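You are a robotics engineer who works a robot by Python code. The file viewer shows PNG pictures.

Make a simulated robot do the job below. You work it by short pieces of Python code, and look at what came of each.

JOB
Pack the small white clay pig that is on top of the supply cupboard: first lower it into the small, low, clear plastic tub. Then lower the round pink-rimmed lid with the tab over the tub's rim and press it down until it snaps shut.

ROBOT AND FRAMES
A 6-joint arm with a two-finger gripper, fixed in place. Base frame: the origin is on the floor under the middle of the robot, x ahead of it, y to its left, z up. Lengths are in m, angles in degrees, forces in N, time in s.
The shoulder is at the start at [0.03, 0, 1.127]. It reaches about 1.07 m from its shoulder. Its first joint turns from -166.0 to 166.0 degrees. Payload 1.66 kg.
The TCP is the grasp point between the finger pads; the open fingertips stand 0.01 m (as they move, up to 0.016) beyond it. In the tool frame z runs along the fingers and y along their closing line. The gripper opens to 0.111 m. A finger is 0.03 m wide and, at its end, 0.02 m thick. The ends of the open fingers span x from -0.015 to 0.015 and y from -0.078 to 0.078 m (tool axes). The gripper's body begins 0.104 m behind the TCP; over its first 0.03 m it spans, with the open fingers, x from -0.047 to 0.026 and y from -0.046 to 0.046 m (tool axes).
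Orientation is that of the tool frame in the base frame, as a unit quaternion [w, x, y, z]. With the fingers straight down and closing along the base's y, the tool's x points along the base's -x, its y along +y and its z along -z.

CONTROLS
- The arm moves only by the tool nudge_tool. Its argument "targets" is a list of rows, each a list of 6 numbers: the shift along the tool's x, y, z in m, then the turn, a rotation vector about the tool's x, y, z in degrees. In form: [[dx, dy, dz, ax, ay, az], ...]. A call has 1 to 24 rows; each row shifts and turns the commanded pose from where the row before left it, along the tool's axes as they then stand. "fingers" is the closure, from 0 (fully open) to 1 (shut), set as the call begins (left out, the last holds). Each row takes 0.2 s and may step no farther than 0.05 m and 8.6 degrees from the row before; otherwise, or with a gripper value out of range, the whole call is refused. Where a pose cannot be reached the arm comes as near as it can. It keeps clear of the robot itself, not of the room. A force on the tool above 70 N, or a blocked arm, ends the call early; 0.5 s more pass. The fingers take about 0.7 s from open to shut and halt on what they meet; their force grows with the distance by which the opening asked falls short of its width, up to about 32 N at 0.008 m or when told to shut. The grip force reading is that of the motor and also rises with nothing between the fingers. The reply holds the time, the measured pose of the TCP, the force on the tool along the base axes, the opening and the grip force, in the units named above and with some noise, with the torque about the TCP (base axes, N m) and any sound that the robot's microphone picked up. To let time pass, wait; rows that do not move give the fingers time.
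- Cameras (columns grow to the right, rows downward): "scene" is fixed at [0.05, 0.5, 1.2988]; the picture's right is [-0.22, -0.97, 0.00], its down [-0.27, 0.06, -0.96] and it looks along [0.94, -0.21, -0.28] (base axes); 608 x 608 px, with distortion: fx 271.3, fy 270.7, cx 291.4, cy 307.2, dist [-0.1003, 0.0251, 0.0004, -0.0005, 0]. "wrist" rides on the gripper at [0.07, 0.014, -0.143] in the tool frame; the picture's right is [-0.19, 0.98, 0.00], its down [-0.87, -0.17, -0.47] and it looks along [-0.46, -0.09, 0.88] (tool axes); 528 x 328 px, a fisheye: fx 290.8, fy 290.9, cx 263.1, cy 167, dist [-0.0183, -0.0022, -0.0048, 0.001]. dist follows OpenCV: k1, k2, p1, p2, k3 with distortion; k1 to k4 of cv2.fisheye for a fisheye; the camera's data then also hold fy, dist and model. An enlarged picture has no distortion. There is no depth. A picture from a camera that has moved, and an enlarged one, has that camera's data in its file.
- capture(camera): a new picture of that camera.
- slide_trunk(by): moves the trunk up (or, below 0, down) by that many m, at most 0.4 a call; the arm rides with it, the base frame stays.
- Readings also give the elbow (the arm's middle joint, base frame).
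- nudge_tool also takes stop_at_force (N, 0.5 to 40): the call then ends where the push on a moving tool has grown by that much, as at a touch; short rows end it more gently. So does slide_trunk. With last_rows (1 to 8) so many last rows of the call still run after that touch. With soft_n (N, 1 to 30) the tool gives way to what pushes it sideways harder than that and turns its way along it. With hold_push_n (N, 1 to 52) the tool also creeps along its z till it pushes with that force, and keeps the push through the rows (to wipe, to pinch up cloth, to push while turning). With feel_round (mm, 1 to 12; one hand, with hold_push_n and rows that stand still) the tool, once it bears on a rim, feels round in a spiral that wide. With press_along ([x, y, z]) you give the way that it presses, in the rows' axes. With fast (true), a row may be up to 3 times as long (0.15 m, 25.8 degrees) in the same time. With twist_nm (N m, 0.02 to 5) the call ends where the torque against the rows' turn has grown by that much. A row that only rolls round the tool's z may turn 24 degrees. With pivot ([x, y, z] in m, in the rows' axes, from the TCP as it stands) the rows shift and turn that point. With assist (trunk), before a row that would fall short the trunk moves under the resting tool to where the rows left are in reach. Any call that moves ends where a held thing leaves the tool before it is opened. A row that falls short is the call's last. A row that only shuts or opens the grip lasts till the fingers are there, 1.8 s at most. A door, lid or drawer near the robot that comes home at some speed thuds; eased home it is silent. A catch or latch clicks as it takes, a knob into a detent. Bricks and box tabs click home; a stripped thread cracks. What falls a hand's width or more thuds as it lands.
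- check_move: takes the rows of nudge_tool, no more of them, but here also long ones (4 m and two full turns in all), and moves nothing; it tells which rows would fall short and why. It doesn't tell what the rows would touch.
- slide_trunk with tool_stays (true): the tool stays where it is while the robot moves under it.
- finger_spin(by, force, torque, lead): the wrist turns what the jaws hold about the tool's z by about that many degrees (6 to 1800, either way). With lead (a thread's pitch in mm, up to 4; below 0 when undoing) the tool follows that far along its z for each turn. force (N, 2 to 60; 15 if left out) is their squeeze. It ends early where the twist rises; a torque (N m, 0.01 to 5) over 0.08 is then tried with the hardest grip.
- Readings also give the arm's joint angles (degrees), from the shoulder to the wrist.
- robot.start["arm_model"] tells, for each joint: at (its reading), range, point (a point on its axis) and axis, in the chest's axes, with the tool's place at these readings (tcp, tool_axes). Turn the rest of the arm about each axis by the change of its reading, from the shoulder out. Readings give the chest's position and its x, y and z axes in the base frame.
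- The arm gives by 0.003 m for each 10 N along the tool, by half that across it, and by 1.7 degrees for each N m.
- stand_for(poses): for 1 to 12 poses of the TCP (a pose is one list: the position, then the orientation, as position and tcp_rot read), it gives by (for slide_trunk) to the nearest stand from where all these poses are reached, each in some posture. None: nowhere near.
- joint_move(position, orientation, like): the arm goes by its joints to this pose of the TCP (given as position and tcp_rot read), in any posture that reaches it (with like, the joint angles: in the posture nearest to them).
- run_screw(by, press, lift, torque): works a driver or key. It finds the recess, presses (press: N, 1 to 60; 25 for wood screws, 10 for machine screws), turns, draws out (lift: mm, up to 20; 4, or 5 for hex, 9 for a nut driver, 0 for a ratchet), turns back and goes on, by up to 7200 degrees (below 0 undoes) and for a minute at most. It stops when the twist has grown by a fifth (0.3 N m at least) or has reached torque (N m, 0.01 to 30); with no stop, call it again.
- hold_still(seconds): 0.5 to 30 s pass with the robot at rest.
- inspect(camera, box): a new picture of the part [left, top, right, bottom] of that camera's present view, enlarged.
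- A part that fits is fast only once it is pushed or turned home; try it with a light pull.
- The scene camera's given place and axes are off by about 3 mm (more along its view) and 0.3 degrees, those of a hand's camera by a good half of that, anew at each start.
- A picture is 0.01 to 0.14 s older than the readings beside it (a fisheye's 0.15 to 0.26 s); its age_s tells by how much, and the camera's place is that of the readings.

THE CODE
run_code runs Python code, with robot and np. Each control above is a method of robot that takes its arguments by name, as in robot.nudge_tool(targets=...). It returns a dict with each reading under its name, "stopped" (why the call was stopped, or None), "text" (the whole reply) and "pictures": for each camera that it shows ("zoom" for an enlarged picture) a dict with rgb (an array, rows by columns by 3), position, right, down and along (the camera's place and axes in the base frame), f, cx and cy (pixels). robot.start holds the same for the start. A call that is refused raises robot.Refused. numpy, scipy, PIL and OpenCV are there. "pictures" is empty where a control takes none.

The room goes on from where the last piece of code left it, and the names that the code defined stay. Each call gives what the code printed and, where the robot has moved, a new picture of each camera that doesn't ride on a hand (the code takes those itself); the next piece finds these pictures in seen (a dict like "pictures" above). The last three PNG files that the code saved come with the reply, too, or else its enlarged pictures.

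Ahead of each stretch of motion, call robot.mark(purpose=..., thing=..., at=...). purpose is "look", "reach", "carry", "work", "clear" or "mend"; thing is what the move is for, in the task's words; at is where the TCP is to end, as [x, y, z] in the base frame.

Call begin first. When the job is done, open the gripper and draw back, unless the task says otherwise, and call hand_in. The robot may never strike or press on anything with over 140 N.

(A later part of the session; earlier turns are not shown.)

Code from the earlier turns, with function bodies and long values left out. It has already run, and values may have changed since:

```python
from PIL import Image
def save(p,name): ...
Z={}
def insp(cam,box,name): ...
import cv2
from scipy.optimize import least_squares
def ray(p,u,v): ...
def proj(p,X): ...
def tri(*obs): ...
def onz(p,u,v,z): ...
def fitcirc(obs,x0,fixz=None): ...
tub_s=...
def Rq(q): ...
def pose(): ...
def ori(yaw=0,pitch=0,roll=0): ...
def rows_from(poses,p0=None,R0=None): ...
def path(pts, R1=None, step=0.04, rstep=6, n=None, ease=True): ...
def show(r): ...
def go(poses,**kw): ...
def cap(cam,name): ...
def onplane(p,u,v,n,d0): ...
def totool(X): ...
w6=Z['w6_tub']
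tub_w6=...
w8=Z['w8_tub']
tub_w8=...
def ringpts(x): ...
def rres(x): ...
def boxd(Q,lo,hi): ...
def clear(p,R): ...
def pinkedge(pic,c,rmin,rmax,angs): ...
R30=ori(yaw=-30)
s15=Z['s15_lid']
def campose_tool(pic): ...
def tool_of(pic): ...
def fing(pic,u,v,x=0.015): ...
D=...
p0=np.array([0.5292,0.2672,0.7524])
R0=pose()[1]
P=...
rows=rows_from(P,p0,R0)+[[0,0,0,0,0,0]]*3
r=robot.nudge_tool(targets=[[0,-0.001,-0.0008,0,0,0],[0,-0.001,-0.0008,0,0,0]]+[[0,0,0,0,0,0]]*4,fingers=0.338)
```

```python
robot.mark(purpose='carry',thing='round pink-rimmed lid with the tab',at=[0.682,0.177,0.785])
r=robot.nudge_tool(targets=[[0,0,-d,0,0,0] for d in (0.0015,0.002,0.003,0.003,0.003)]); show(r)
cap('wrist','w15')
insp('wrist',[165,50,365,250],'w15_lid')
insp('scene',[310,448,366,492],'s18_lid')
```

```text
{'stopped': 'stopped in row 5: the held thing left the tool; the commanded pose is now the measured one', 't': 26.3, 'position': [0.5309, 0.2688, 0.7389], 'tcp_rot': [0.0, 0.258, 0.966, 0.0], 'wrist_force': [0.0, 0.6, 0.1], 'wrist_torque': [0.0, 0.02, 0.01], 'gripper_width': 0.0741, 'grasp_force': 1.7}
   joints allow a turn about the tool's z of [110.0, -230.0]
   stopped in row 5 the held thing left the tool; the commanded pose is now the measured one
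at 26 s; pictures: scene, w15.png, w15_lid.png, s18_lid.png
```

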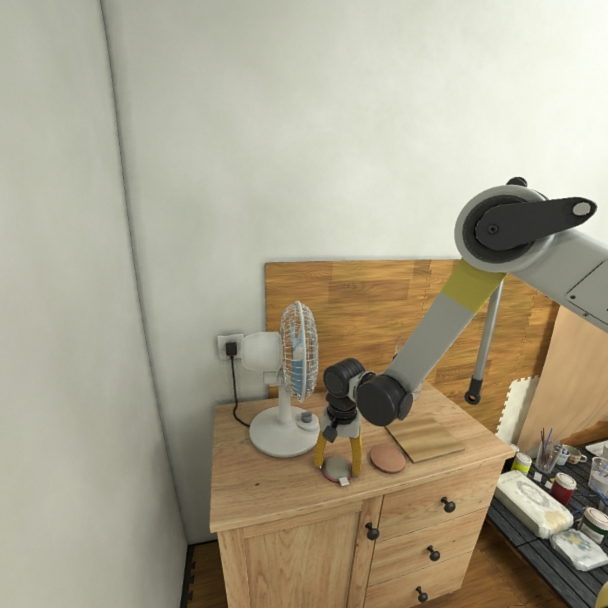

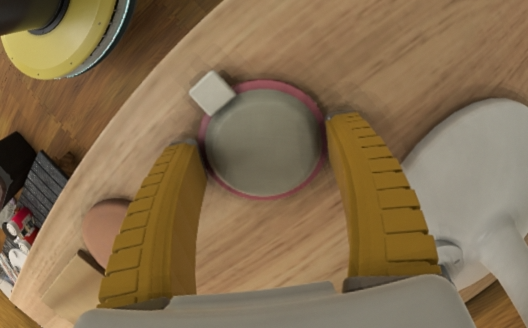

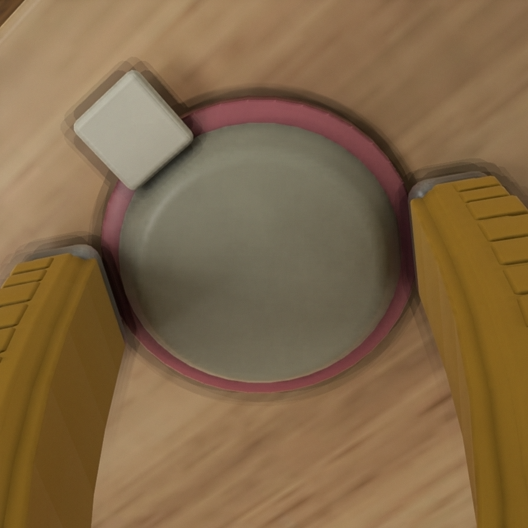

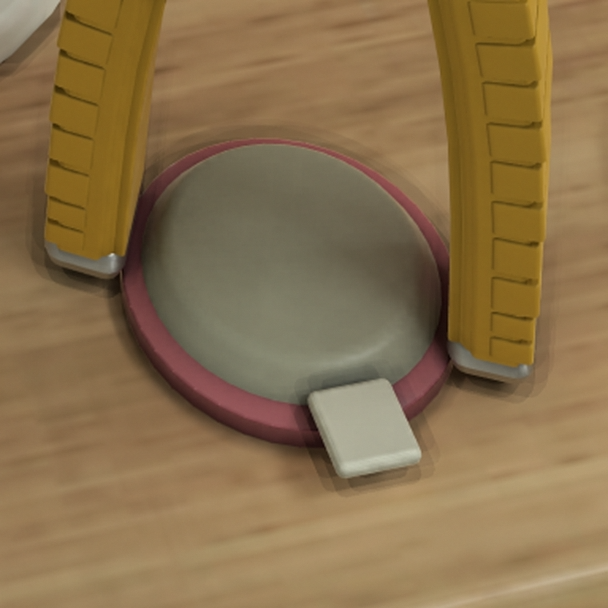

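```python
insp('scene',[313,461,331,479],'s19_L')
insp('scene',[332,472,354,494],'s19_tab')
insp('wrist',[178,122,218,162],'w16_m')
```

```text
at 26 s; pictures: s19_L.png, s19_tab.png, w16_m.png
```

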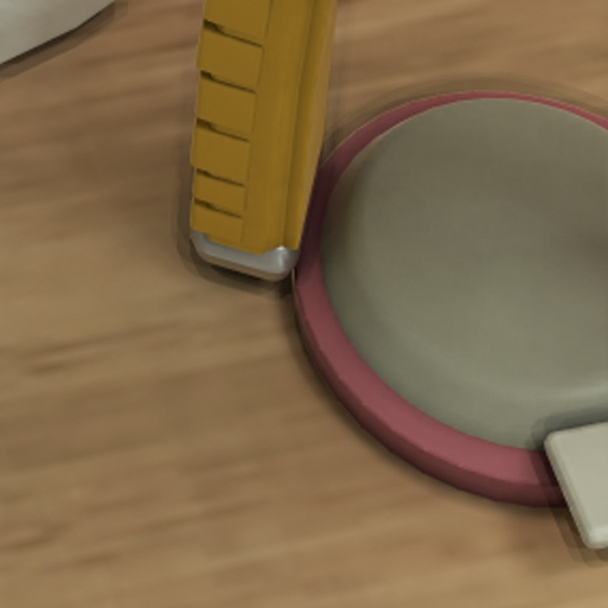

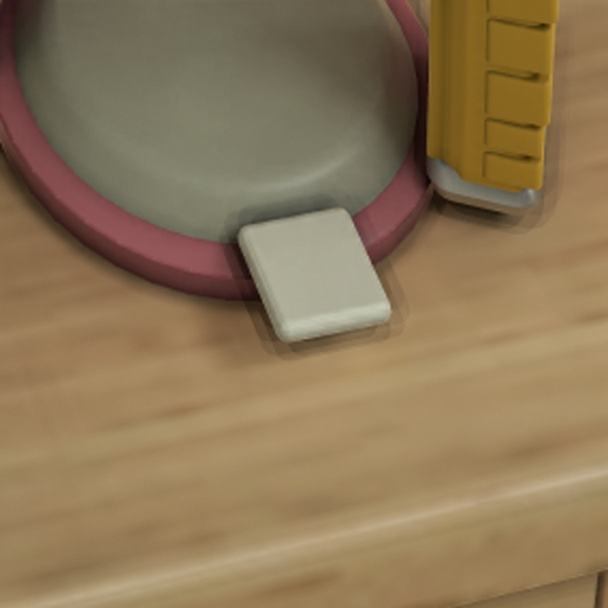

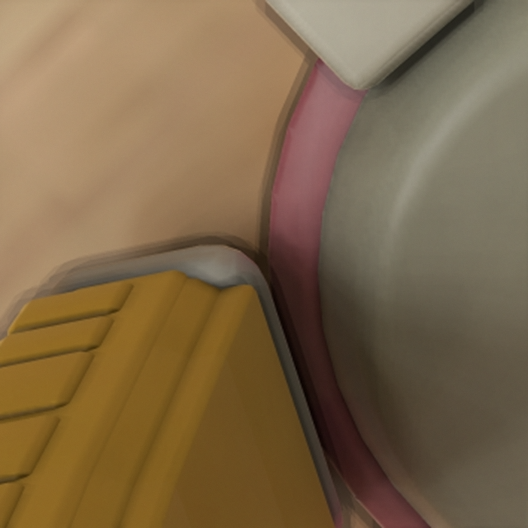

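```python
sL=Z['s19_L'];sT=Z['s19_tab'];p,R=pose()
cL=np.array([0.5302,0.2711])
def oncyl(pic,u,v,c,rad):
    o,d=ray(pic,u,v); a=d[:2]@d[:2]; b=2*d[:2]@(o[:2]-c); cc=(o[:2]-c)@(o[:2]-c)-rad**2
    t=(-b-np.sqrt(b*b-4*a*cc))/(2*a); return o+t*d
from scipy.ndimage import map_coordinates
for u in (440,480,520):
    col=cv2.GaussianBlur(sL['rgb'].astype(np.float32),(0,0),1.2)[410:520:4,u]
    print(u,[(410+4*i,int(c[0]),int(c[1])) for i,c in enumerate(col)])
print('top outer',oncyl(sL,480,478,cL,0.0405),'bottom',oncyl(sL,480,500,cL,0.0405),'inner',oncyl(sL,480,440,cL,0.0356))
print('tab top/bot',onplane(sT,335,314,[1,0,0],0.4763),onplane(sT,338,332,[1,0,0],0.4763))
n=R.apply([1,0,0]); pt=np.array([0.5300,0.2686,0.7387])
for nm,uv in dict(pad_low=(297,247),cap_mid=(292,262),cap_bot=(278,280),cap_bot_outer=(205,262),body_low=(250,254)).items():
    print(nm,R.inv().apply(onplane(sL,*uv,n,n@pt+0.014)-pt))
Image.fromarray(sL['rgb']).crop((180,200,340,320)).resize((960,720),Image.LANCZOS).save('capL.png')
Image.fromarray(sT['rgb']).crop((400,130,560,250)).resize((960,720),Image.LANCZOS).save('capR.png')
```

```text
440 [(410, 115, 115), (414, 112, 112), (418, 108, 106), (422, 118, 84), (426, 130, 76), (430, 138, 79), (434, 143, 83), (438, 143, 84), (442, 145, 84), (446, 146, 85), (450, 146, 86), (454, 141, 81), (458, 117, 64), (462, 98, 54), (466, 92, 52), (470, 82, 46), (474, 72, 39), (478, 60, 33), (482, 74, 54), (486, 95, 73), (490, 111, 86), (494, 123, 94), (498, 137, 106), (502, 144, 112), (506, 148, 117), (510, 152, 121), (514, 154, 124), (518, 154, 124)]
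480 [(410, 128, 128), (414, 126, 126), (418, 126, 125), (422, 123, 122), (426, 118, 118), (430, 115, 115), (434, 111, 110), (438, 115, 88), (442, 133, 77), (446, 140, 81), (450, 144, 83), (454, 146, 85), (458, 148, 87), (462, 149, 86), (466, 147, 86), (470, 142, 82), (474, 116, 64), (478, 99, 56), (482, 94, 53), (486, 86, 48), (490, 77, 43), (494, 65, 38), (498, 89, 68), (502, 109, 86), (506, 126, 99), (510, 142, 112), (514, 151, 121), (518, 153, 122)]
520 [(410, 129, 129), (414, 129, 128), (418, 128, 128), (422, 126, 126), (426, 124, 123), (430, 123, 122), (434, 119, 118), (438, 116, 115), (442, 111, 111), (446, 112, 102), (450, 118, 70), (454, 129, 75), (458, 133, 76), (462, 134, 78), (466, 134, 78), (470, 133, 78), (474, 133, 78), (478, 132, 77), (482, 116, 64), (486, 95, 53), (490, 88, 49), (494, 80, 44), (498, 69, 38), (502, 59, 32), (506, 70, 51), (510, 82, 62), (514, 96, 73), (518, 109, 83)]
top outer [0.4958 0.2926 0.7227] bottom [0.4957 0.2924 0.7181] inner [0.5005 0.2908 0.7251]
tab top/bot [0.4763 0.2729 0.7313] [0.4763 0.2721 0.7273]
pad_low [0.014  0.0401 0.0076]
cap_mid [0.014  0.0409 0.0112]
cap_bot [0.014  0.0432 0.016 ]
cap_bot_outer [0.014  0.0563 0.0162]
body_low [0.014  0.0483 0.0118]
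at 26 s; pictures: capL.png, capR.png
```

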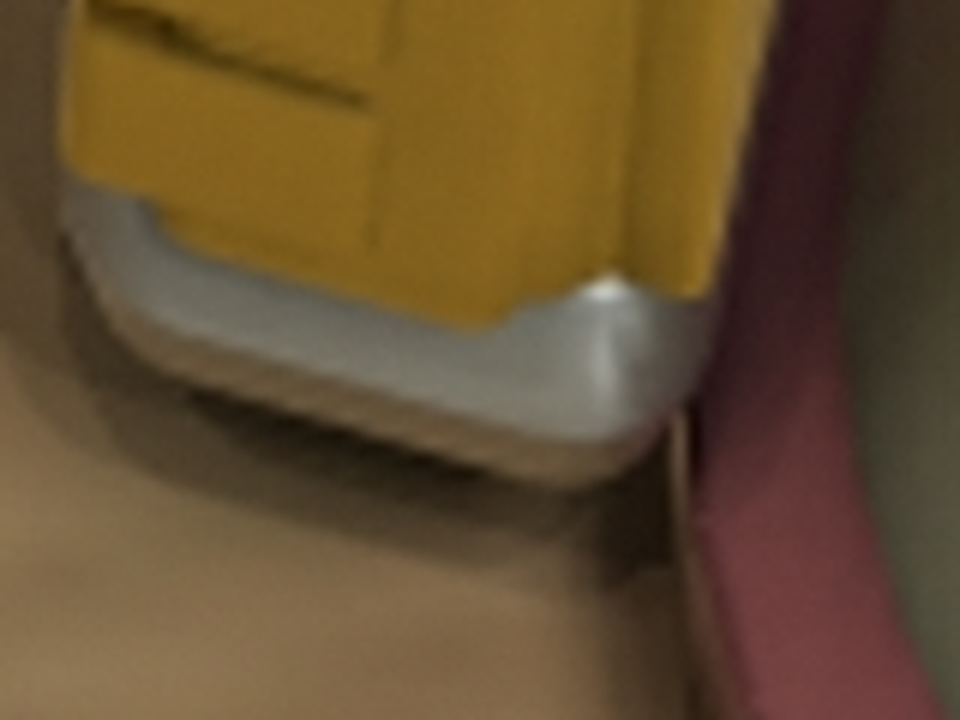

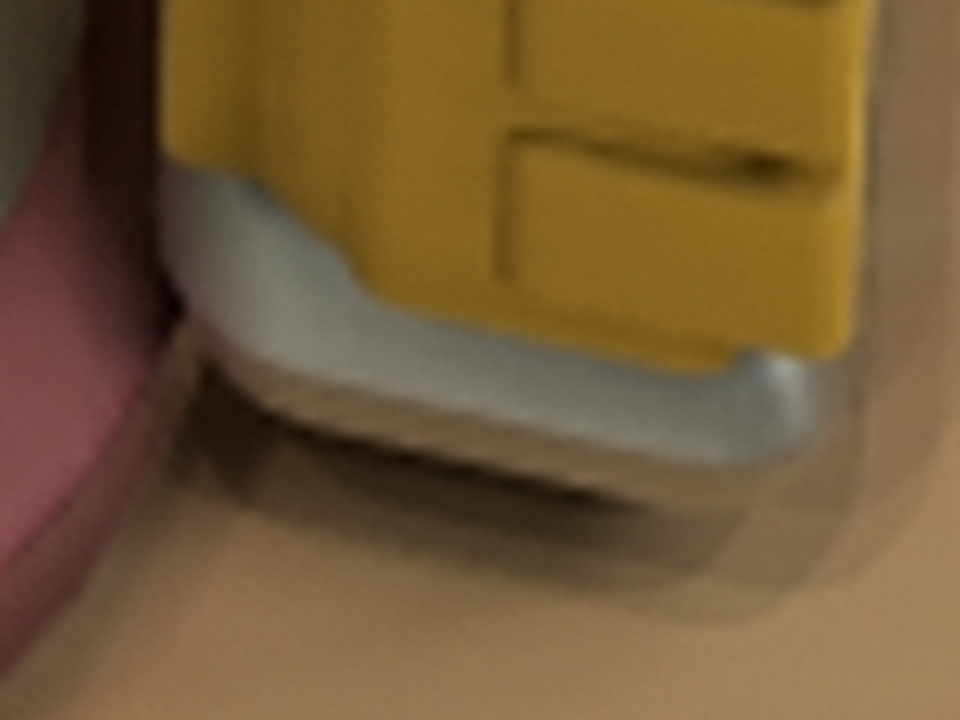

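```python
w15=Z['w15_lid']
tc=[onz(w15,*uv,0.7295) for uv in [(132,70),(74,128),(194,137),(133,190)]]; print(np.array(tc))
print([onz(sT,*uv,0.7295).round(4).tolist() for uv in [(281,328),(390,309),(238,228),(347,208)]])
robot.mark(purpose='mend',thing='tab of the round pink-rimmed lid',at=[0.4745,0.271,0.737])
P=path([[0.531,0.269,0.772],[0.485,0.271,0.772],[0.4745,0.2712,0.760]],ori(yaw=0),step=0.025)
for q in P: print(q[0],clear(*q))
r=go(P)
cap('wrist','w17')
insp('wrist',[175,80,355,260],'w17_lid')
print(tool_of(Z['w17'])[0])
```

```text
[[0.4775 0.2794 0.7295]
 [0.4776 0.2608 0.7295]
 [0.4965 0.2796 0.7295]
 [0.4962 0.2605 0.7295]]
[[0.4773, 0.2817, 0.7295], [0.4765, 0.2631, 0.7295], [0.4956, 0.2815, 0.7295], [0.4949, 0.2622, 0.7295]]
[0.5302 0.2689 0.7459] (np.float64(0.025), np.float64(0.03))
[0.5257 0.2691 0.7554] (np.float64(0.022), np.float64(0.034))
[0.5159 0.2696 0.7633] (np.float64(0.024), np.float64(0.042))
[0.503  0.2702 0.767 ] (np.float64(0.029), np.float64(0.054))
[0.4904 0.2707 0.7669] (np.float64(0.039), np.float64(0.065))
[0.4802 0.271  0.764 ] (np.float64(0.048), np.float64(0.073))
[0.4745 0.2712 0.76  ] (np.float64(0.055), np.float64(0.078))
{'stopped': None, 't': 28.2, 'position': [0.4748, 0.2721, 0.761], 'tcp_rot': [0.0, -0.002, 1.0, -0.002], 'wrist_force': [-0.6, 0.5, -0.4], 'wrist_torque': [-0.03, -0.01, 0.02], 'gripper_width': 0.0741, 'grasp_force': 0.7}
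   joints allow a turn about the tool's z of [140.0, -200.0]
[0.4728 0.2715 0.761 ]
at 28 s; pictures: scene, w17.png, w17_lid.png
```

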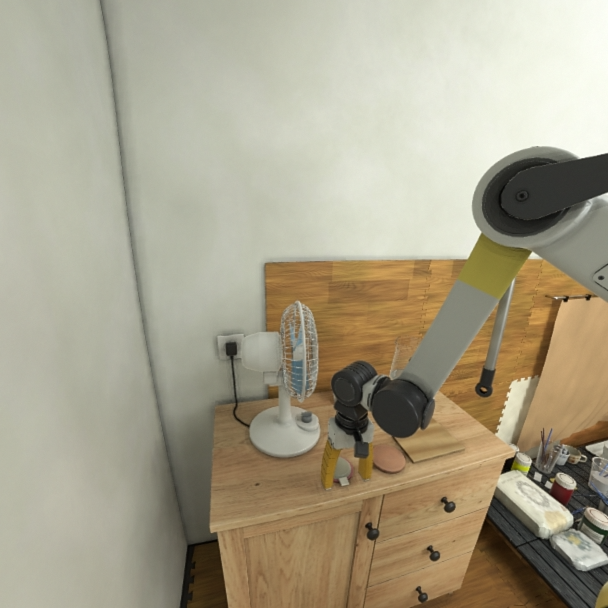

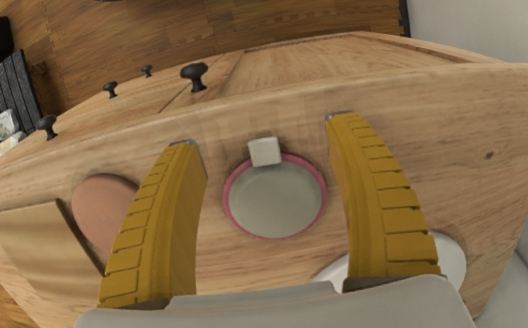

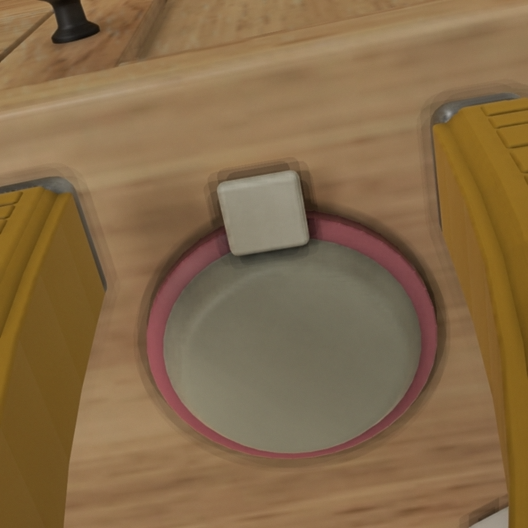

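```python
w17=Z['w17_lid']; pt,Rt=tool_of(w17)
tc=np.array([onz(w17,*uv,0.7295) for uv in [(298,169),(217,182),(310,244),(231,256)]]); print(tc); print(tc-pt)
wo_,wi_=pinkedge(w17,(292,340),85,165,[a for a in range(0,360,10) if not 220<a<295])
x,e=fitcirc([(w17,wi_)],[0.53,0.27,0.7246,0.035],fixz=0.7246); print(x,e,x[:2]-pt[:2])
dx=(x[0]-pt[0])-0.0560; dy=tc[:,1].mean()-pt[1]; print(dx,dy)
assert abs(dx)<0.006 and abs(dy)<0.006
# rows in tool axes: tool x = -base x, tool z = down
dz=[0.003,0.005,0.006,0.005,0.003,0.0015]
w=[0.3,0.4,0.3,0,0,0]
rows=[[-dx*a,dy*a,d,0,0,0] for a,d in zip(w,dz)]+[[0,0,0,0,0,0]]*2
r=robot.nudge_tool(targets=rows,fingers=0.70); show(r)
cap('wrist','w18')
insp('wrist',[205,95,325,215],'w18_lid')
insp('scene',[315,452,367,504],'s20_lid')
print(tool_of(Z['w18'])[0])
```

```text
[[0.4753 0.2819 0.7295]
 [0.475  0.2623 0.7295]
 [0.4956 0.2815 0.7295]
 [0.4953 0.2615 0.7295]]
[[ 0.0025  0.0103 -0.0315]
 [ 0.0022 -0.0092 -0.0315]
 [ 0.0227  0.01   -0.0315]
 [ 0.0224 -0.01   -0.0315]]
[0.5307 0.2711 0.7247 0.0356] 0.00021396885532063952 [ 0.0579 -0.0005]
0.0018927617888654866 0.0002738248945622357
{'stopped': None, 't': 29.9, 'position': [0.4761, 0.2727, 0.737], 'tcp_rot': [0.0, -0.002, 1.0, -0.002], 'wrist_force': [-0.5, 0.2, -0.3], 'wrist_torque': [-0.01, -0.01, 0.03], 'gripper_width': 0.034, 'grasp_force': 2.0}
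   mean force [-0.18, -0.09, -0.29]
   joints allow a turn about the tool's z of [140.0, -200.0]
[0.4746 0.271  0.7379]
at 30 s; pictures: scene, w18.png, w18_lid.png, s20_lid.png
```

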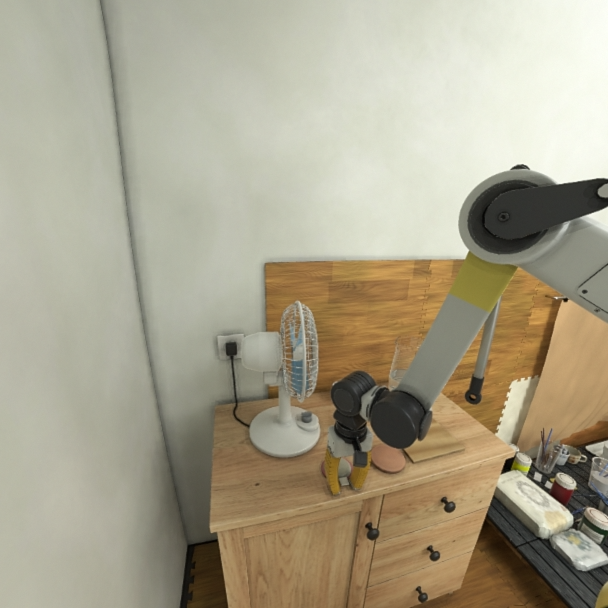

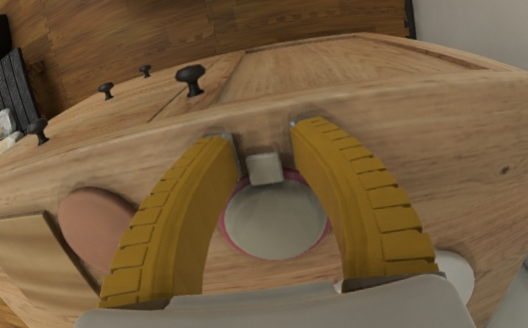

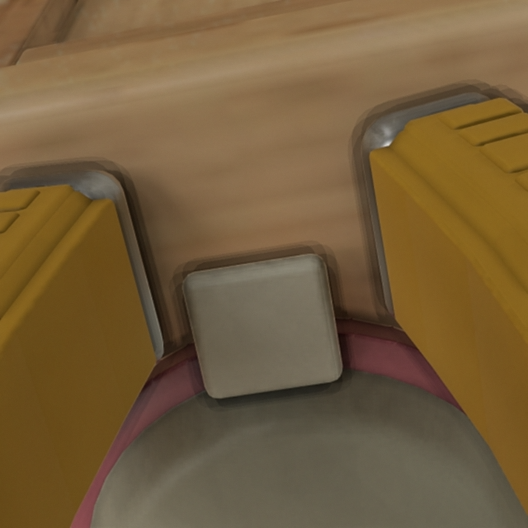

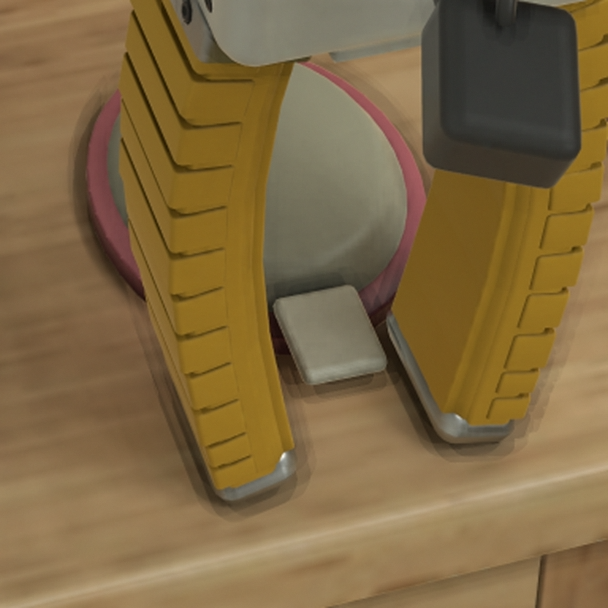

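```python
w18=Z['w18_lid'];s20=Z['s20_lid'];pt,Rt=tool_of(w18)
for k,o in {'tab +y out':[(s20,306,376),(w18,322,254)],'tab -y out':[(s20,385,360),(w18,184,276)],'tab +y in':[(s20,274,302),(w18,342,378)],
 'pad +y low front':[(s20,293,449),(w18,370,151)],'pad -y low front':[(s20,440,411),(w18,112,200)],'pad -y low back':[(s20,391,313),(w18,159,357)]}.items():
    X,e=tri(*o); print(k,X,e,Rt.inv().apply(X-pt))
```

```text
tab +y out [0.4789 0.2808 0.727 ] [0.0, 0.0] [-0.0043  0.0099  0.0109]
tab -y out [0.4799 0.2612 0.7249] [0.0003, 0.0003] [-0.0052 -0.0097  0.0131]
tab +y in [0.4995 0.28   0.725 ] [0.0007, 0.0007] [-0.0249  0.0091  0.0129]
pad +y low front [0.466  0.2894 0.7244] [0.0002, 0.0002] [0.0086 0.0185 0.0134]
pad -y low front [0.4673 0.2538 0.7232] [0.0004, 0.0004] [ 0.0073 -0.0171  0.0147]
pad -y low back [0.494  0.2535 0.7205] [0.0003, 0.0003] [-0.0194 -0.0174  0.0175]
at 30 s; pictures: none, as the robot has not moved
```

```python
robot.mark(purpose='reach',thing='tab of the round pink-rimmed lid',at=[0.475,0.2715,0.736])
r=robot.nudge_tool(targets=[[0,0,0.0015,0,0,0]]+[[0,0,0,0,0,0]]*5,fingers=0.92); show(r)
cap('wrist','w19')
insp('wrist',[195,110,335,270],'w19_lid')
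insp('scene',[315,452,367,504],'s21_lid')
print(tool_of(Z['w19'])[0])
```

```text
{'stopped': None, 't': 31.4, 'position': [0.4761, 0.2732, 0.7369], 'tcp_rot': [-0.003, -0.002, 1.0, -0.001], 'wrist_force': [1.0, 0.7, 3.4], 'wrist_torque': [0.0, -0.08, 0.03], 'gripper_width': 0.017, 'grasp_force': 27.5}
   mean force [0.45, 0.29, 2.73]
   joints allow a turn about the tool's z of [140.0, -200.0]
[0.475  0.2715 0.738 ]
at 31 s; pictures: scene, w19.png, w19_lid.png, s21_lid.png
```

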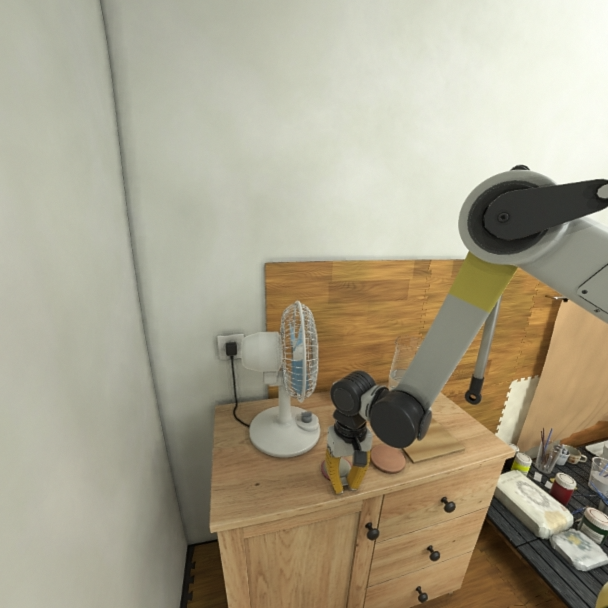

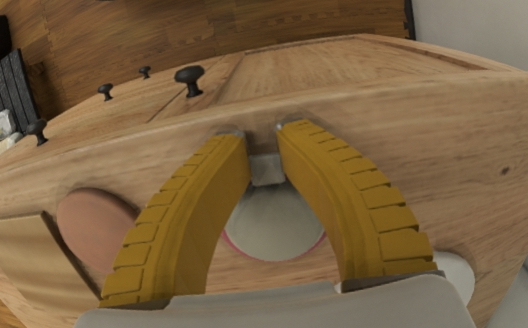

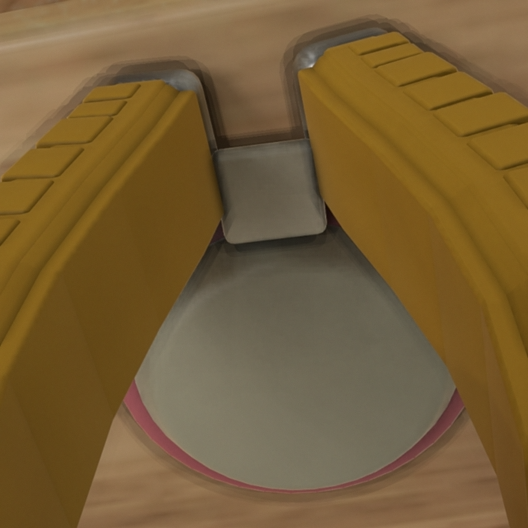

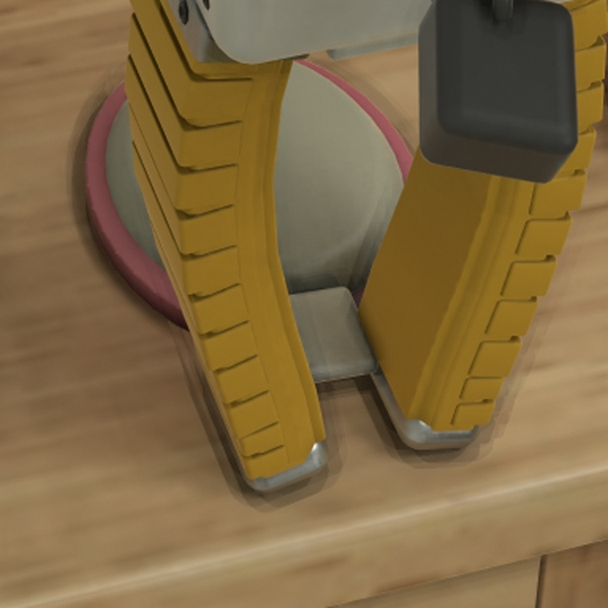

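```python
robot.mark(purpose='carry',thing='round pink-rimmed lid with the tab',at=[0.627,0.177,0.785])
r=robot.nudge_tool(targets=[[0,0,-d,0,0,0] for d in (0.003,0.006,0.008,0.007)]); show(r)
cap('wrist','w20')
insp('wrist',[195,110,335,270],'w20_lid')
insp('scene',[315,447,367,499],'s22_lid')
print(tool_of(Z['w20'])[0])
```

```text
{'stopped': None, 't': 32.6, 'position': [0.4782, 0.272, 0.7605], 'tcp_rot': [-0.003, -0.002, 1.0, -0.001], 'wrist_force': [0.4, 0.6, 0.2], 'wrist_torque': [0.02, -0.02, 0.0], 'gripper_width': 0.0165, 'grasp_force': 22.3}
   joints allow a turn about the tool's z of [140.0, -200.0]
[0.4757 0.2716 0.7606]
at 33 s; pictures: scene, w20.png, w20_lid.png, s22_lid.png
```

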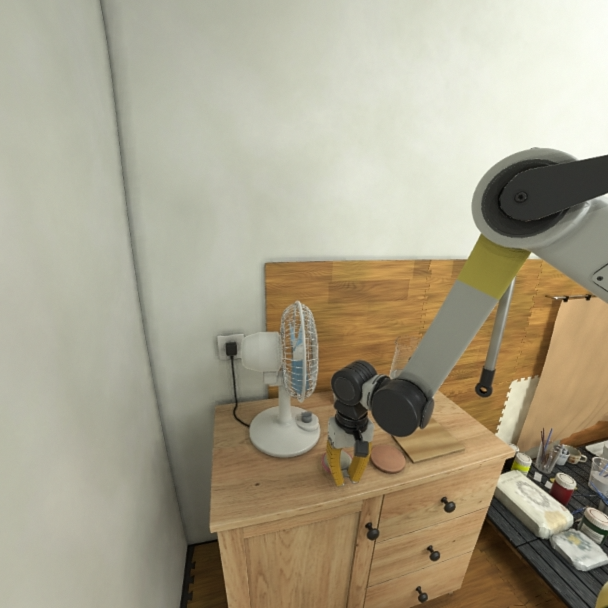

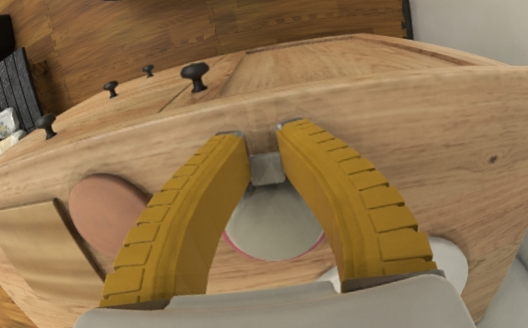

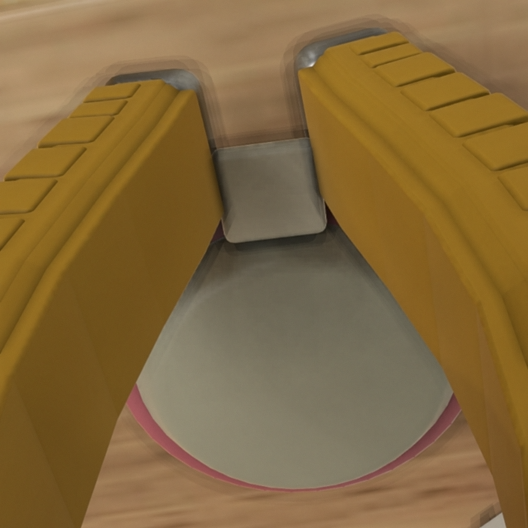

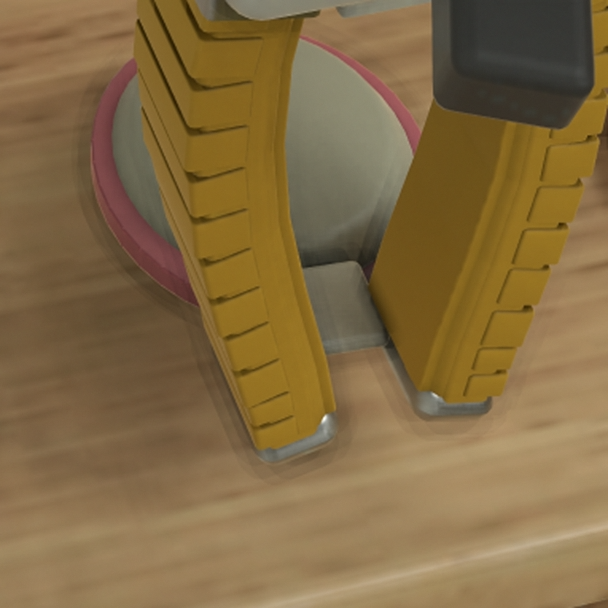

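```python
P=path([[0.482,0.268,0.815],[0.57,0.19,0.825],[0.6265,0.1775,0.800]],ori(yaw=0),step=0.033)
for q in P: print(q[0],clear(*q), 'lid-tub dist',np.hypot(q[0][0]+0.0555-0.6825,q[0][1]-0.1773).round(3),'lid bottom',round(q[0][2]-0.019,4))
r=go(P)
cap('wrist','w21')
insp('wrist',[195,110,335,270],'w21_lid')
insp('scene',[322,385,378,441],'s23_lid')
print(tool_of(Z['w21'])[0])
```

```text
[0.4818 0.2687 0.7757] (np.float64(0.046), np.float64(0.073)) lid-tub dist 0.172 lid bottom 0.7567
[0.4943 0.2579 0.7926] (np.float64(0.039), np.float64(0.067)) lid-tub dist 0.155 lid bottom 0.7736
[0.5147 0.2414 0.8047] (np.float64(0.036), np.float64(0.056)) lid-tub dist 0.129 lid bottom 0.7857
[0.5395 0.223  0.8113] (np.float64(0.039), np.float64(0.047)) lid-tub dist 0.099 lid bottom 0.7923
[0.5657 0.2055 0.813 ] (np.float64(0.04), np.float64(0.047)) lid-tub dist 0.067 lid bottom 0.794
[0.5908 0.1912 0.8105] (np.float64(0.041), np.float64(0.051)) lid-tub dist 0.039 lid bottom 0.7915
[0.612  0.1818 0.8054] (np.float64(0.045), np.float64(0.053)) lid-tub dist 0.016 lid bottom 0.7864
[0.6265 0.1775 0.8   ] (np.float64(0.046), np.float64(0.053)) lid-tub dist 0.001 lid bottom 0.781
{'stopped': None, 't': 34.7, 'position': [0.625, 0.1769, 0.7989], 'tcp_rot': [0.0, 0.001, 1.0, 0.001], 'wrist_force': [0.7, -0.6, -0.2], 'wrist_torque': [0.0, 0.02, 0.03], 'gripper_width': 0.0165, 'grasp_force': 22.8}
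   joints allow a turn about the tool's z of [150.0, -190.0]
[0.624  0.1765 0.7992]
at 35 s; pictures: scene, w21.png, w21_lid.png, s23_lid.png
```

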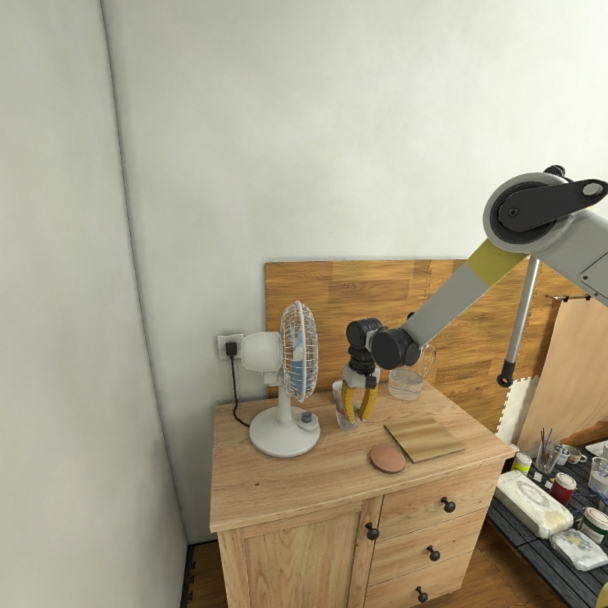

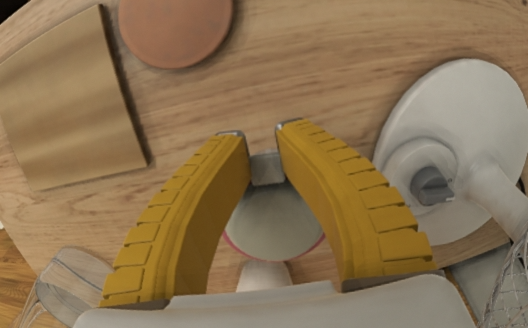

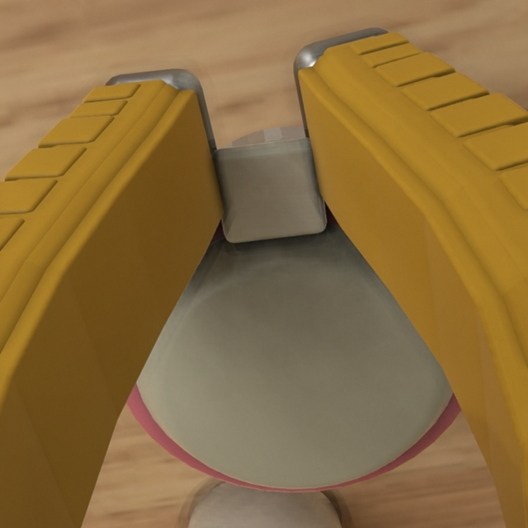

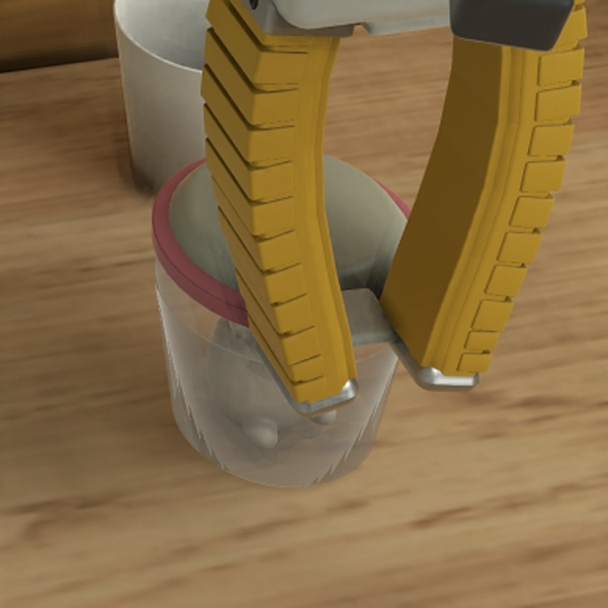

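```python
w21=Z['w21_lid'];s23=Z['s23_lid'];pt,Rt=tool_of(w21)
def edgepts(pic,c,rmin,rmax,angs):
    o,i=pinkedge(pic,c,rmin,rmax,angs); return o,i
so_,si_=edgepts(s23,(290,240),85,160,list(range(135,222,6)))
so2_,si2_=edgepts(s23,(290,240),85,135,[328,333,338])
wo_,wi_=edgepts(w21,(293,340),125,190,list(range(30,62,5))+list(range(120,160,5)))
def draw(pic,sets,name,scale=1):
    im=np.ascontiguousarray(pic['rgb'].astype(np.uint8)).copy()
    if scale!=1: im=cv2.resize(im,None,fx=scale,fy=scale,interpolation=cv2.INTER_CUBIC)
    for pts,col in sets:
        for u,v in pts: cv2.circle(im,(int(round((u+.5)*scale-.5)),int(round((v+.5)*scale-.5))),1,col,-1)
    Image.fromarray(im).save(name)
def circ(c,z,rad,n=90): 
    t=np.linspace(0,2*np.pi,n,endpoint=False); return np.stack([c[0]+rad*np.cos(t),c[1]+rad*np.sin(t),z+0*t],1)
def fitfix(obs,x0,z,rad):
    def res(x): return np.array([np.hypot(*(onz(p_,u,v,z)[:2]-x))-rad for p_,pts in obs for u,v in pts])
    o=least_squares(res,x0,x_scale=0.01,loss='soft_l1',f_scale=0.0003); return o.x,np.std(o.fun).round(5)
for z in (0.7854,0.7864,0.7874):
    print(z,'scene',fitfix([(s23,si_+si2_)],[0.68,0.177],z,0.0356),'wrist',fitfix([(w21,wi_)],[0.68,0.177],z,0.0356))
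# same measure when the lid was on the cupboard in the grip
for nm,zz in (('w19_lid',0.7246),):
    wo9,wi9=edgepts(Z[nm],(293,340),125,190,list(range(30,62,5))+list(range(120,160,5)))
    x,e=fitfix([(Z[nm],wi9)],[0.53,0.27],zz,0.0356); print(nm,x,e,x-tool_of(Z[nm])[0][:2])
for z in (0.7665,0.7675,0.7685): print(z,'tub scene',fitcirc([(Z['s_tub'],tub_s)],[0.68,0.18,z,0.03],fixz=z)[0][[0,1,3]],'wrist',fitcirc([(w8,tub_w8)],[0.68,0.18,z,0.03],fixz=z)[0][[0,1,3]],fitcirc([(w6,tub_w6)],[0.68,0.18,z,0.03],fixz=z)[0][[0,1,3]])
cT=np.array([0.6824,0.1773])
draw(s23,[(si_+si2_,(0,255,0)),(proj(s23,circ([0.681,0.1772],0.7675,0.0373)),(0,0,255)),(proj(s23,circ([0.683,0.1776],0.7179,0.0294)),(255,255,0))],'ov_s.png',2)
draw(w21,[(wi_,(0,255,0)),(proj(w21,circ(cT,0.7675,0.038)),(0,0,255)),(proj(w21,circ(cT,0.7179,0.0294)),(255,255,0))],'ov_w.png',2)
```

```text
0.7854 scene (array([0.6814, 0.1756]), np.float64(0.00245)) wrist (array([0.6848, 0.1749]), np.float64(0.00021))
0.7864 scene (array([0.6801, 0.1762]), np.float64(0.00241)) wrist (array([0.6837, 0.1751]), np.float64(0.00024))
0.7874 scene (array([0.6787, 0.1768]), np.float64(0.00238)) wrist (array([0.6826, 0.1753]), np.float64(0.00027))
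w19_lid [0.5356 0.2701] 0.00021 [ 0.0606 -0.0014]
0.7665 tub scene [0.6822 0.1766 0.0373] wrist [0.6828 0.1772 0.0386] [0.684  0.1776 0.0383]
0.7675 tub scene [0.681  0.1772 0.0372] wrist [0.6824 0.1773 0.0384] [0.6837 0.1776 0.0381]
0.7685 tub scene [0.6798 0.1778 0.0372] wrist [0.682  0.1774 0.0381] [0.6833 0.1777 0.0379]
at 35 s; pictures: ov_s.png, ov_w.png
```

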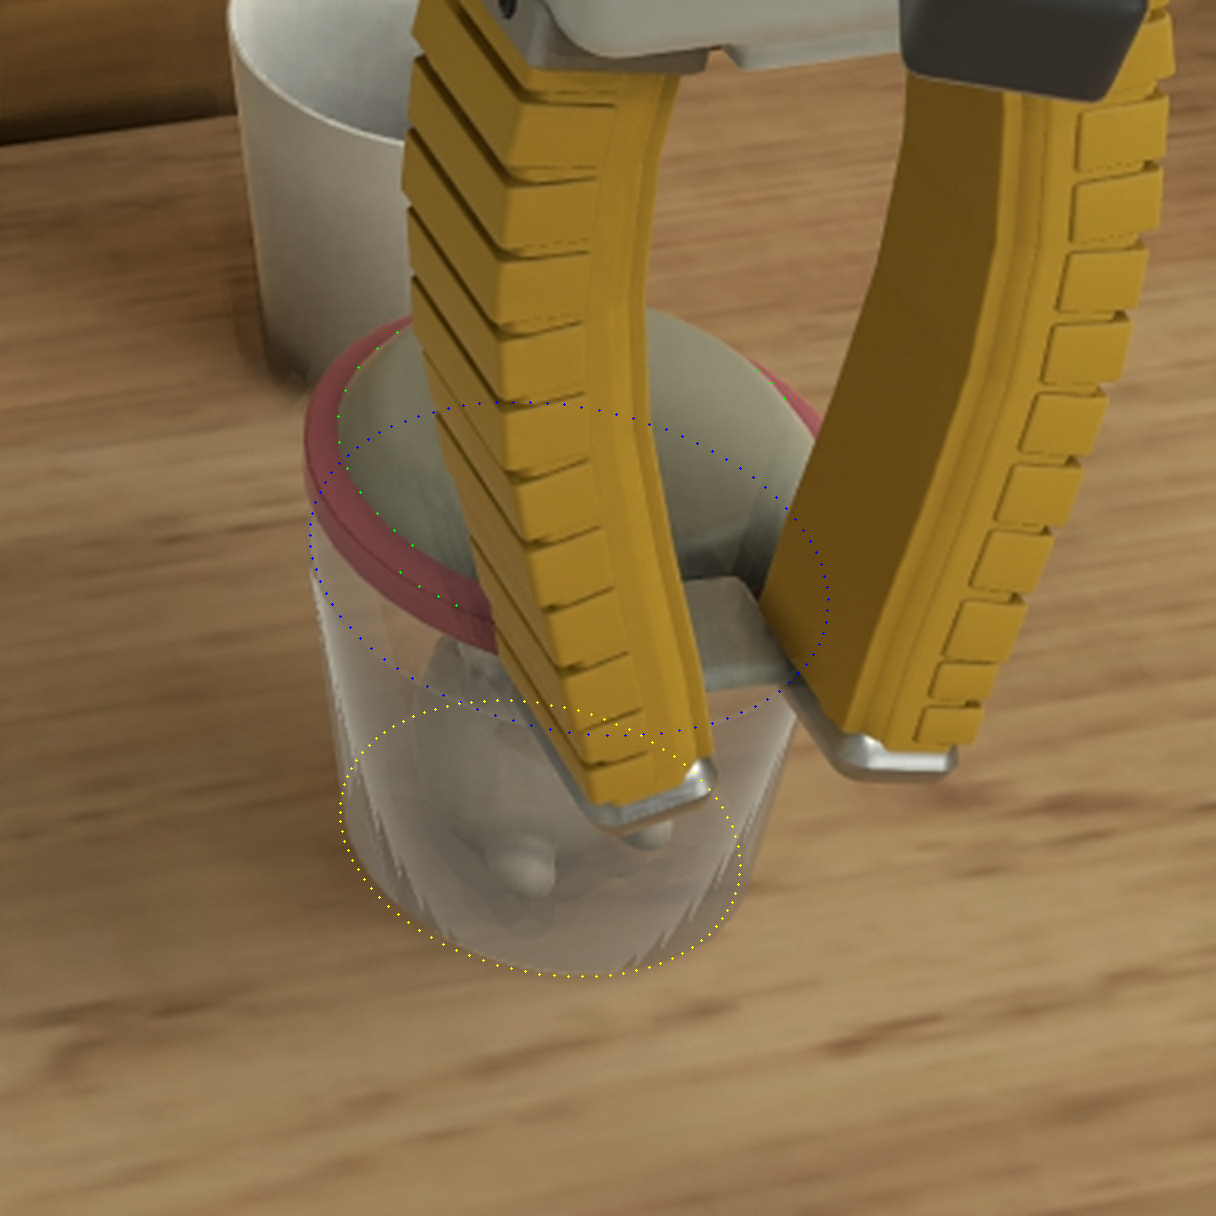

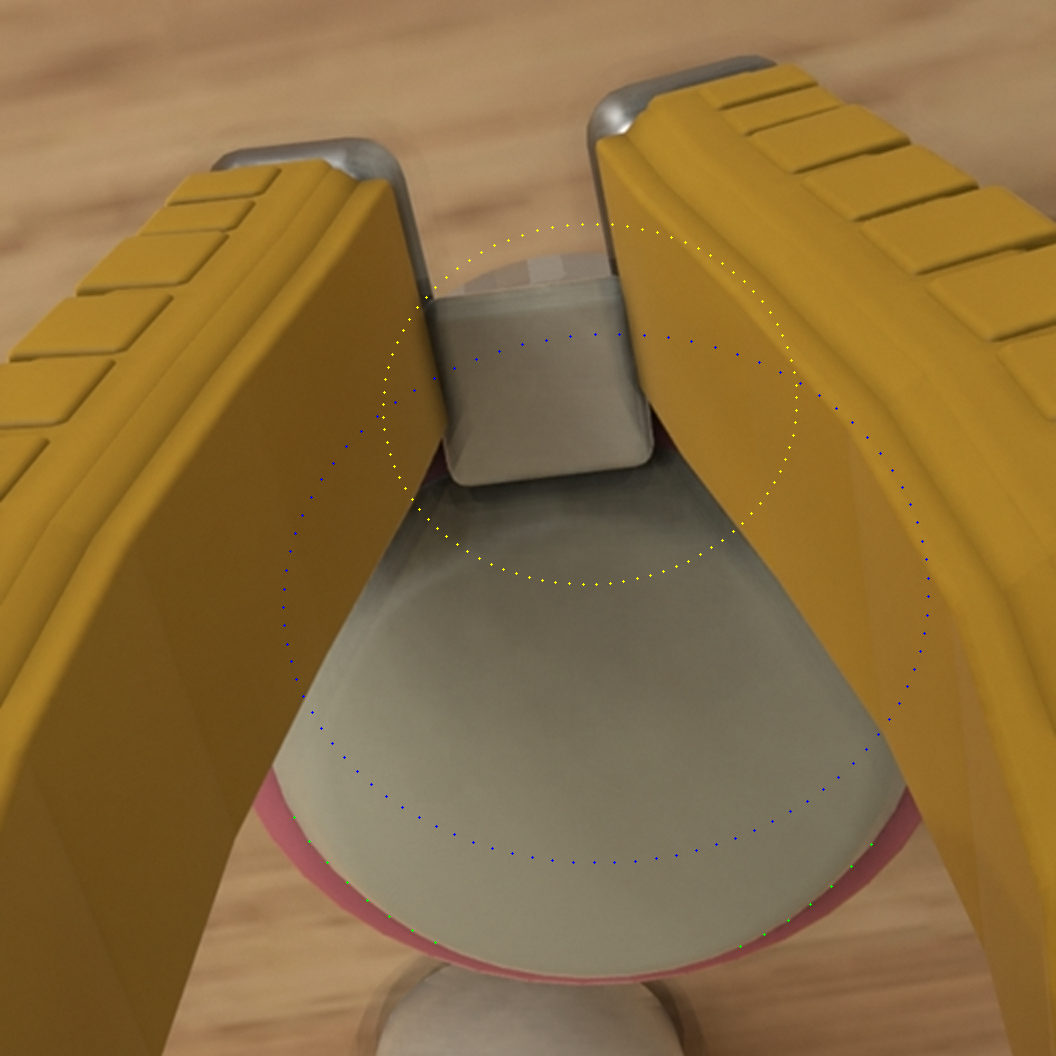

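```python
from scipy.spatial import ConvexHull
def hull_res(pic,pts3,uv):
    q=proj(pic,pts3); H=ConvexHull(q); return (np.array(uv)@H.equations[:,:2].T+H.equations[:,2]).max(1)
def lidmodel(c,zb,rad=0.0405): return np.vstack([circ(c,zb,rad,240),circ(c,zb+0.0048,rad,240)])
def fitlid(pic,uv,zb,x0,rad=0.0405):
    o=least_squares(lambda x:hull_res(pic,lidmodel(x,zb,rad),uv),x0,x_scale=0.001,diff_step=1e-4,loss='soft_l1',f_scale=0.7); return o.x,np.round(np.std(o.fun),2)
o15,_=pinkedge(s15,(290,290),80,165,[a for a in range(0,360,8) if 90<a<180 or 235<a<315])
for rad in (0.040,0.0405): print('table ref',rad,fitlid(s15,o15,0.7181,[0.53,0.271],rad))
o21,_=pinkedge(Z['s21_lid'],(250,190),130,200,list(range(130,215,6))+list(range(305,345,6)))
print('gripped on table',fitlid(Z['s21_lid'],o21,0.7181,[0.53,0.271]))
for zb in (0.779,0.780,0.781):
    print(zb,'scene',fitlid(s23,so_+so2_[:2],zb,[0.68,0.177]),'wrist',fitlid(w21,wo_,zb,[0.68,0.177]))
print('wrist on table',fitlid(Z['w19_lid'],wo9,0.7181,[0.53,0.271]),tool_of(Z['w19_lid'])[0])
o17,_=pinkedge(w17,(292,340),85,165,[a for a in range(0,360,10) if not 220<a<295])
print('w17',fitlid(w17,o17,0.7181,[0.53,0.271]))
for zt in (0.717,0.718,0.719): print('tub bottom scene',zt,fitcirc([(Z['s_tub'],[(216,485),(235,512),(270,533),(315,541),(355,535),(383,512)])],[0.68,0.18,zt,0.03],fixz=zt)[0][[0,1,3]],fitfix([(Z['s_tub'],[(216,485),(235,512),(270,533),(315,541),(355,535),(383,512)])],[0.68,0.18],zt,0.0294))
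print('tub bottom front edge, wrist',[onz(w21,u,v,0.718) for u,v in [(232,143),(265,129),(300,126)]])
print('w6',onz(w6,275,54,0.718),'w8',onz(w8,245,74,0.718),'w2',fitfix([(Z['w2_tub'],[(44,240),(52,205),(80,175),(120,152),(160,142),(185,144)])],[0.68,0.18],0.718,0.0294))
draw(s23,[(so_+so2_[:2],(0,255,0))],'ov_s.png',1)
```

```text
table ref 0.04 (array([0.5296, 0.2715]), np.float64(0.37))
table ref 0.0405 (array([0.5291, 0.2709]), np.float64(1.08))
gripped on table (array([0.5302, 0.271 ]), np.float64(1.47))
0.779 scene (array([0.6814, 0.1752]), np.float64(1.14)) wrist (array([0.6835, 0.175 ]), np.float64(0.2))
0.78 scene (array([0.6801, 0.1757]), np.float64(1.24)) wrist (array([0.6824, 0.1752]), np.float64(0.22))
0.781 scene (array([0.6789, 0.1762]), np.float64(1.35)) wrist (array([0.6812, 0.1754]), np.float64(0.35))
wrist on table (array([0.5344, 0.2701]), np.float64(0.21)) [0.475  0.2715 0.738 ]
w17 (array([0.53  , 0.2711]), np.float64(0.72))
tub bottom scene 0.717 [0.6837 0.176  0.0297] (array([0.6834, 0.1762]), np.float64(0.00017))
tub bottom scene 0.718 [0.6826 0.1766 0.0296] (array([0.6824, 0.1767]), np.float64(0.00016))
tub bottom scene 0.719 [0.6816 0.1771 0.0296] (array([0.6813, 0.1772]), np.float64(0.00016))
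tub bottom front edge, wrist [array([0.6593, 0.164 , 0.718 ]), array([0.657 , 0.1736, 0.718 ]), array([0.6579, 0.1831, 0.718 ])]
w6 [0.6553 0.1853 0.718 ] w8 [0.6557 0.1835 0.718 ] w2 (array([0.6815, 0.1761]), np.float64(0.00031))
at 35 s; pictures: ov_s.png
```

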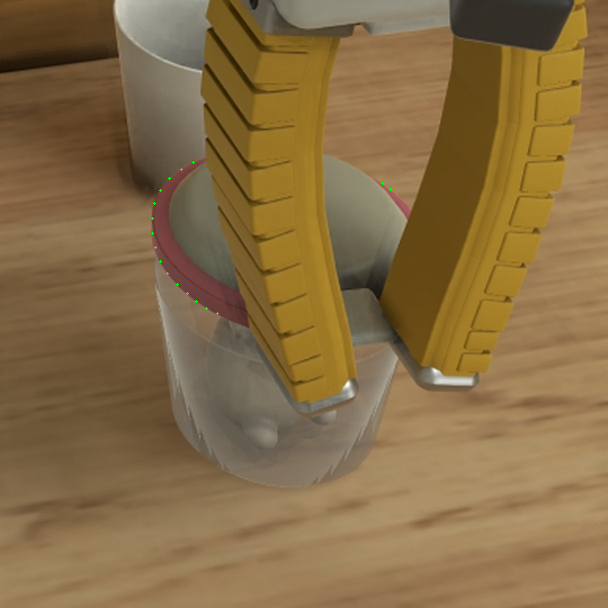

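```python
r=robot.nudge_tool(targets=[[-0.0015,0.0005,0.003,0,0,0],[-0.0013,0.0005,0.004,0,0,0],[0,0,0.003,0,0,0],[0,0,0.001,0,0,0],[0,0,0,0,0,0],[0,0,0,0,0,0]]); show(r)
cap('wrist','w22')
insp('wrist',[195,110,335,270],'w22_lid')
insp('scene',[326,393,370,437],'s24_lid')
s24=Z['s24_lid'];w22=Z['w22_lid']
pt=tool_of(w22)[0];print(pt)
zt=(pt[2]+r['position'][2])/2
c=proj(s24,[0.682,0.1767,zt-0.0165])[0]
o24,_=pinkedge(s24,c,110,215,list(range(135,222,6))+[328,333])
ow22,_=pinkedge(w22,(293,340),125,190,list(range(30,62,5))+list(range(120,160,5)))
for zb in (zt-0.020,zt-0.019,zt-0.018): print(round(zb,4),'scene',fitlid(s24,o24,zb,[0.68,0.177],0.0402),'wrist',fitlid(w22,ow22,zb,[0.68,0.177],0.0402))
```

```text
{'stopped': None, 't': 35.9, 'position': [0.628, 0.1788, 0.7886], 'tcp_rot': [0.0, 0.0, 1.0, 0.001], 'wrist_force': [-0.4, 0.5, -0.9], 'wrist_torque': [0.03, -0.01, -0.01], 'gripper_width': 0.0165, 'grasp_force': 22.5}
   mean force [0.17, -0.11, 0.07]
   joints allow a turn about the tool's z of [150.0, -190.0]
[0.6269 0.1776 0.7886]
0.7686 scene (array([0.6842, 0.1759]), np.float64(0.88)) wrist (array([0.6867, 0.1762]), np.float64(0.36))
0.7696 scene (array([0.683 , 0.1764]), np.float64(0.98)) wrist (array([0.6855, 0.1763]), np.float64(0.21))
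0.7706 scene (array([0.6818, 0.1769]), np.float64(1.1)) wrist (array([0.6843, 0.1765]), np.float64(0.17))
at 36 s; pictures: scene, w22.png, w22_lid.png, s24_lid.png
```

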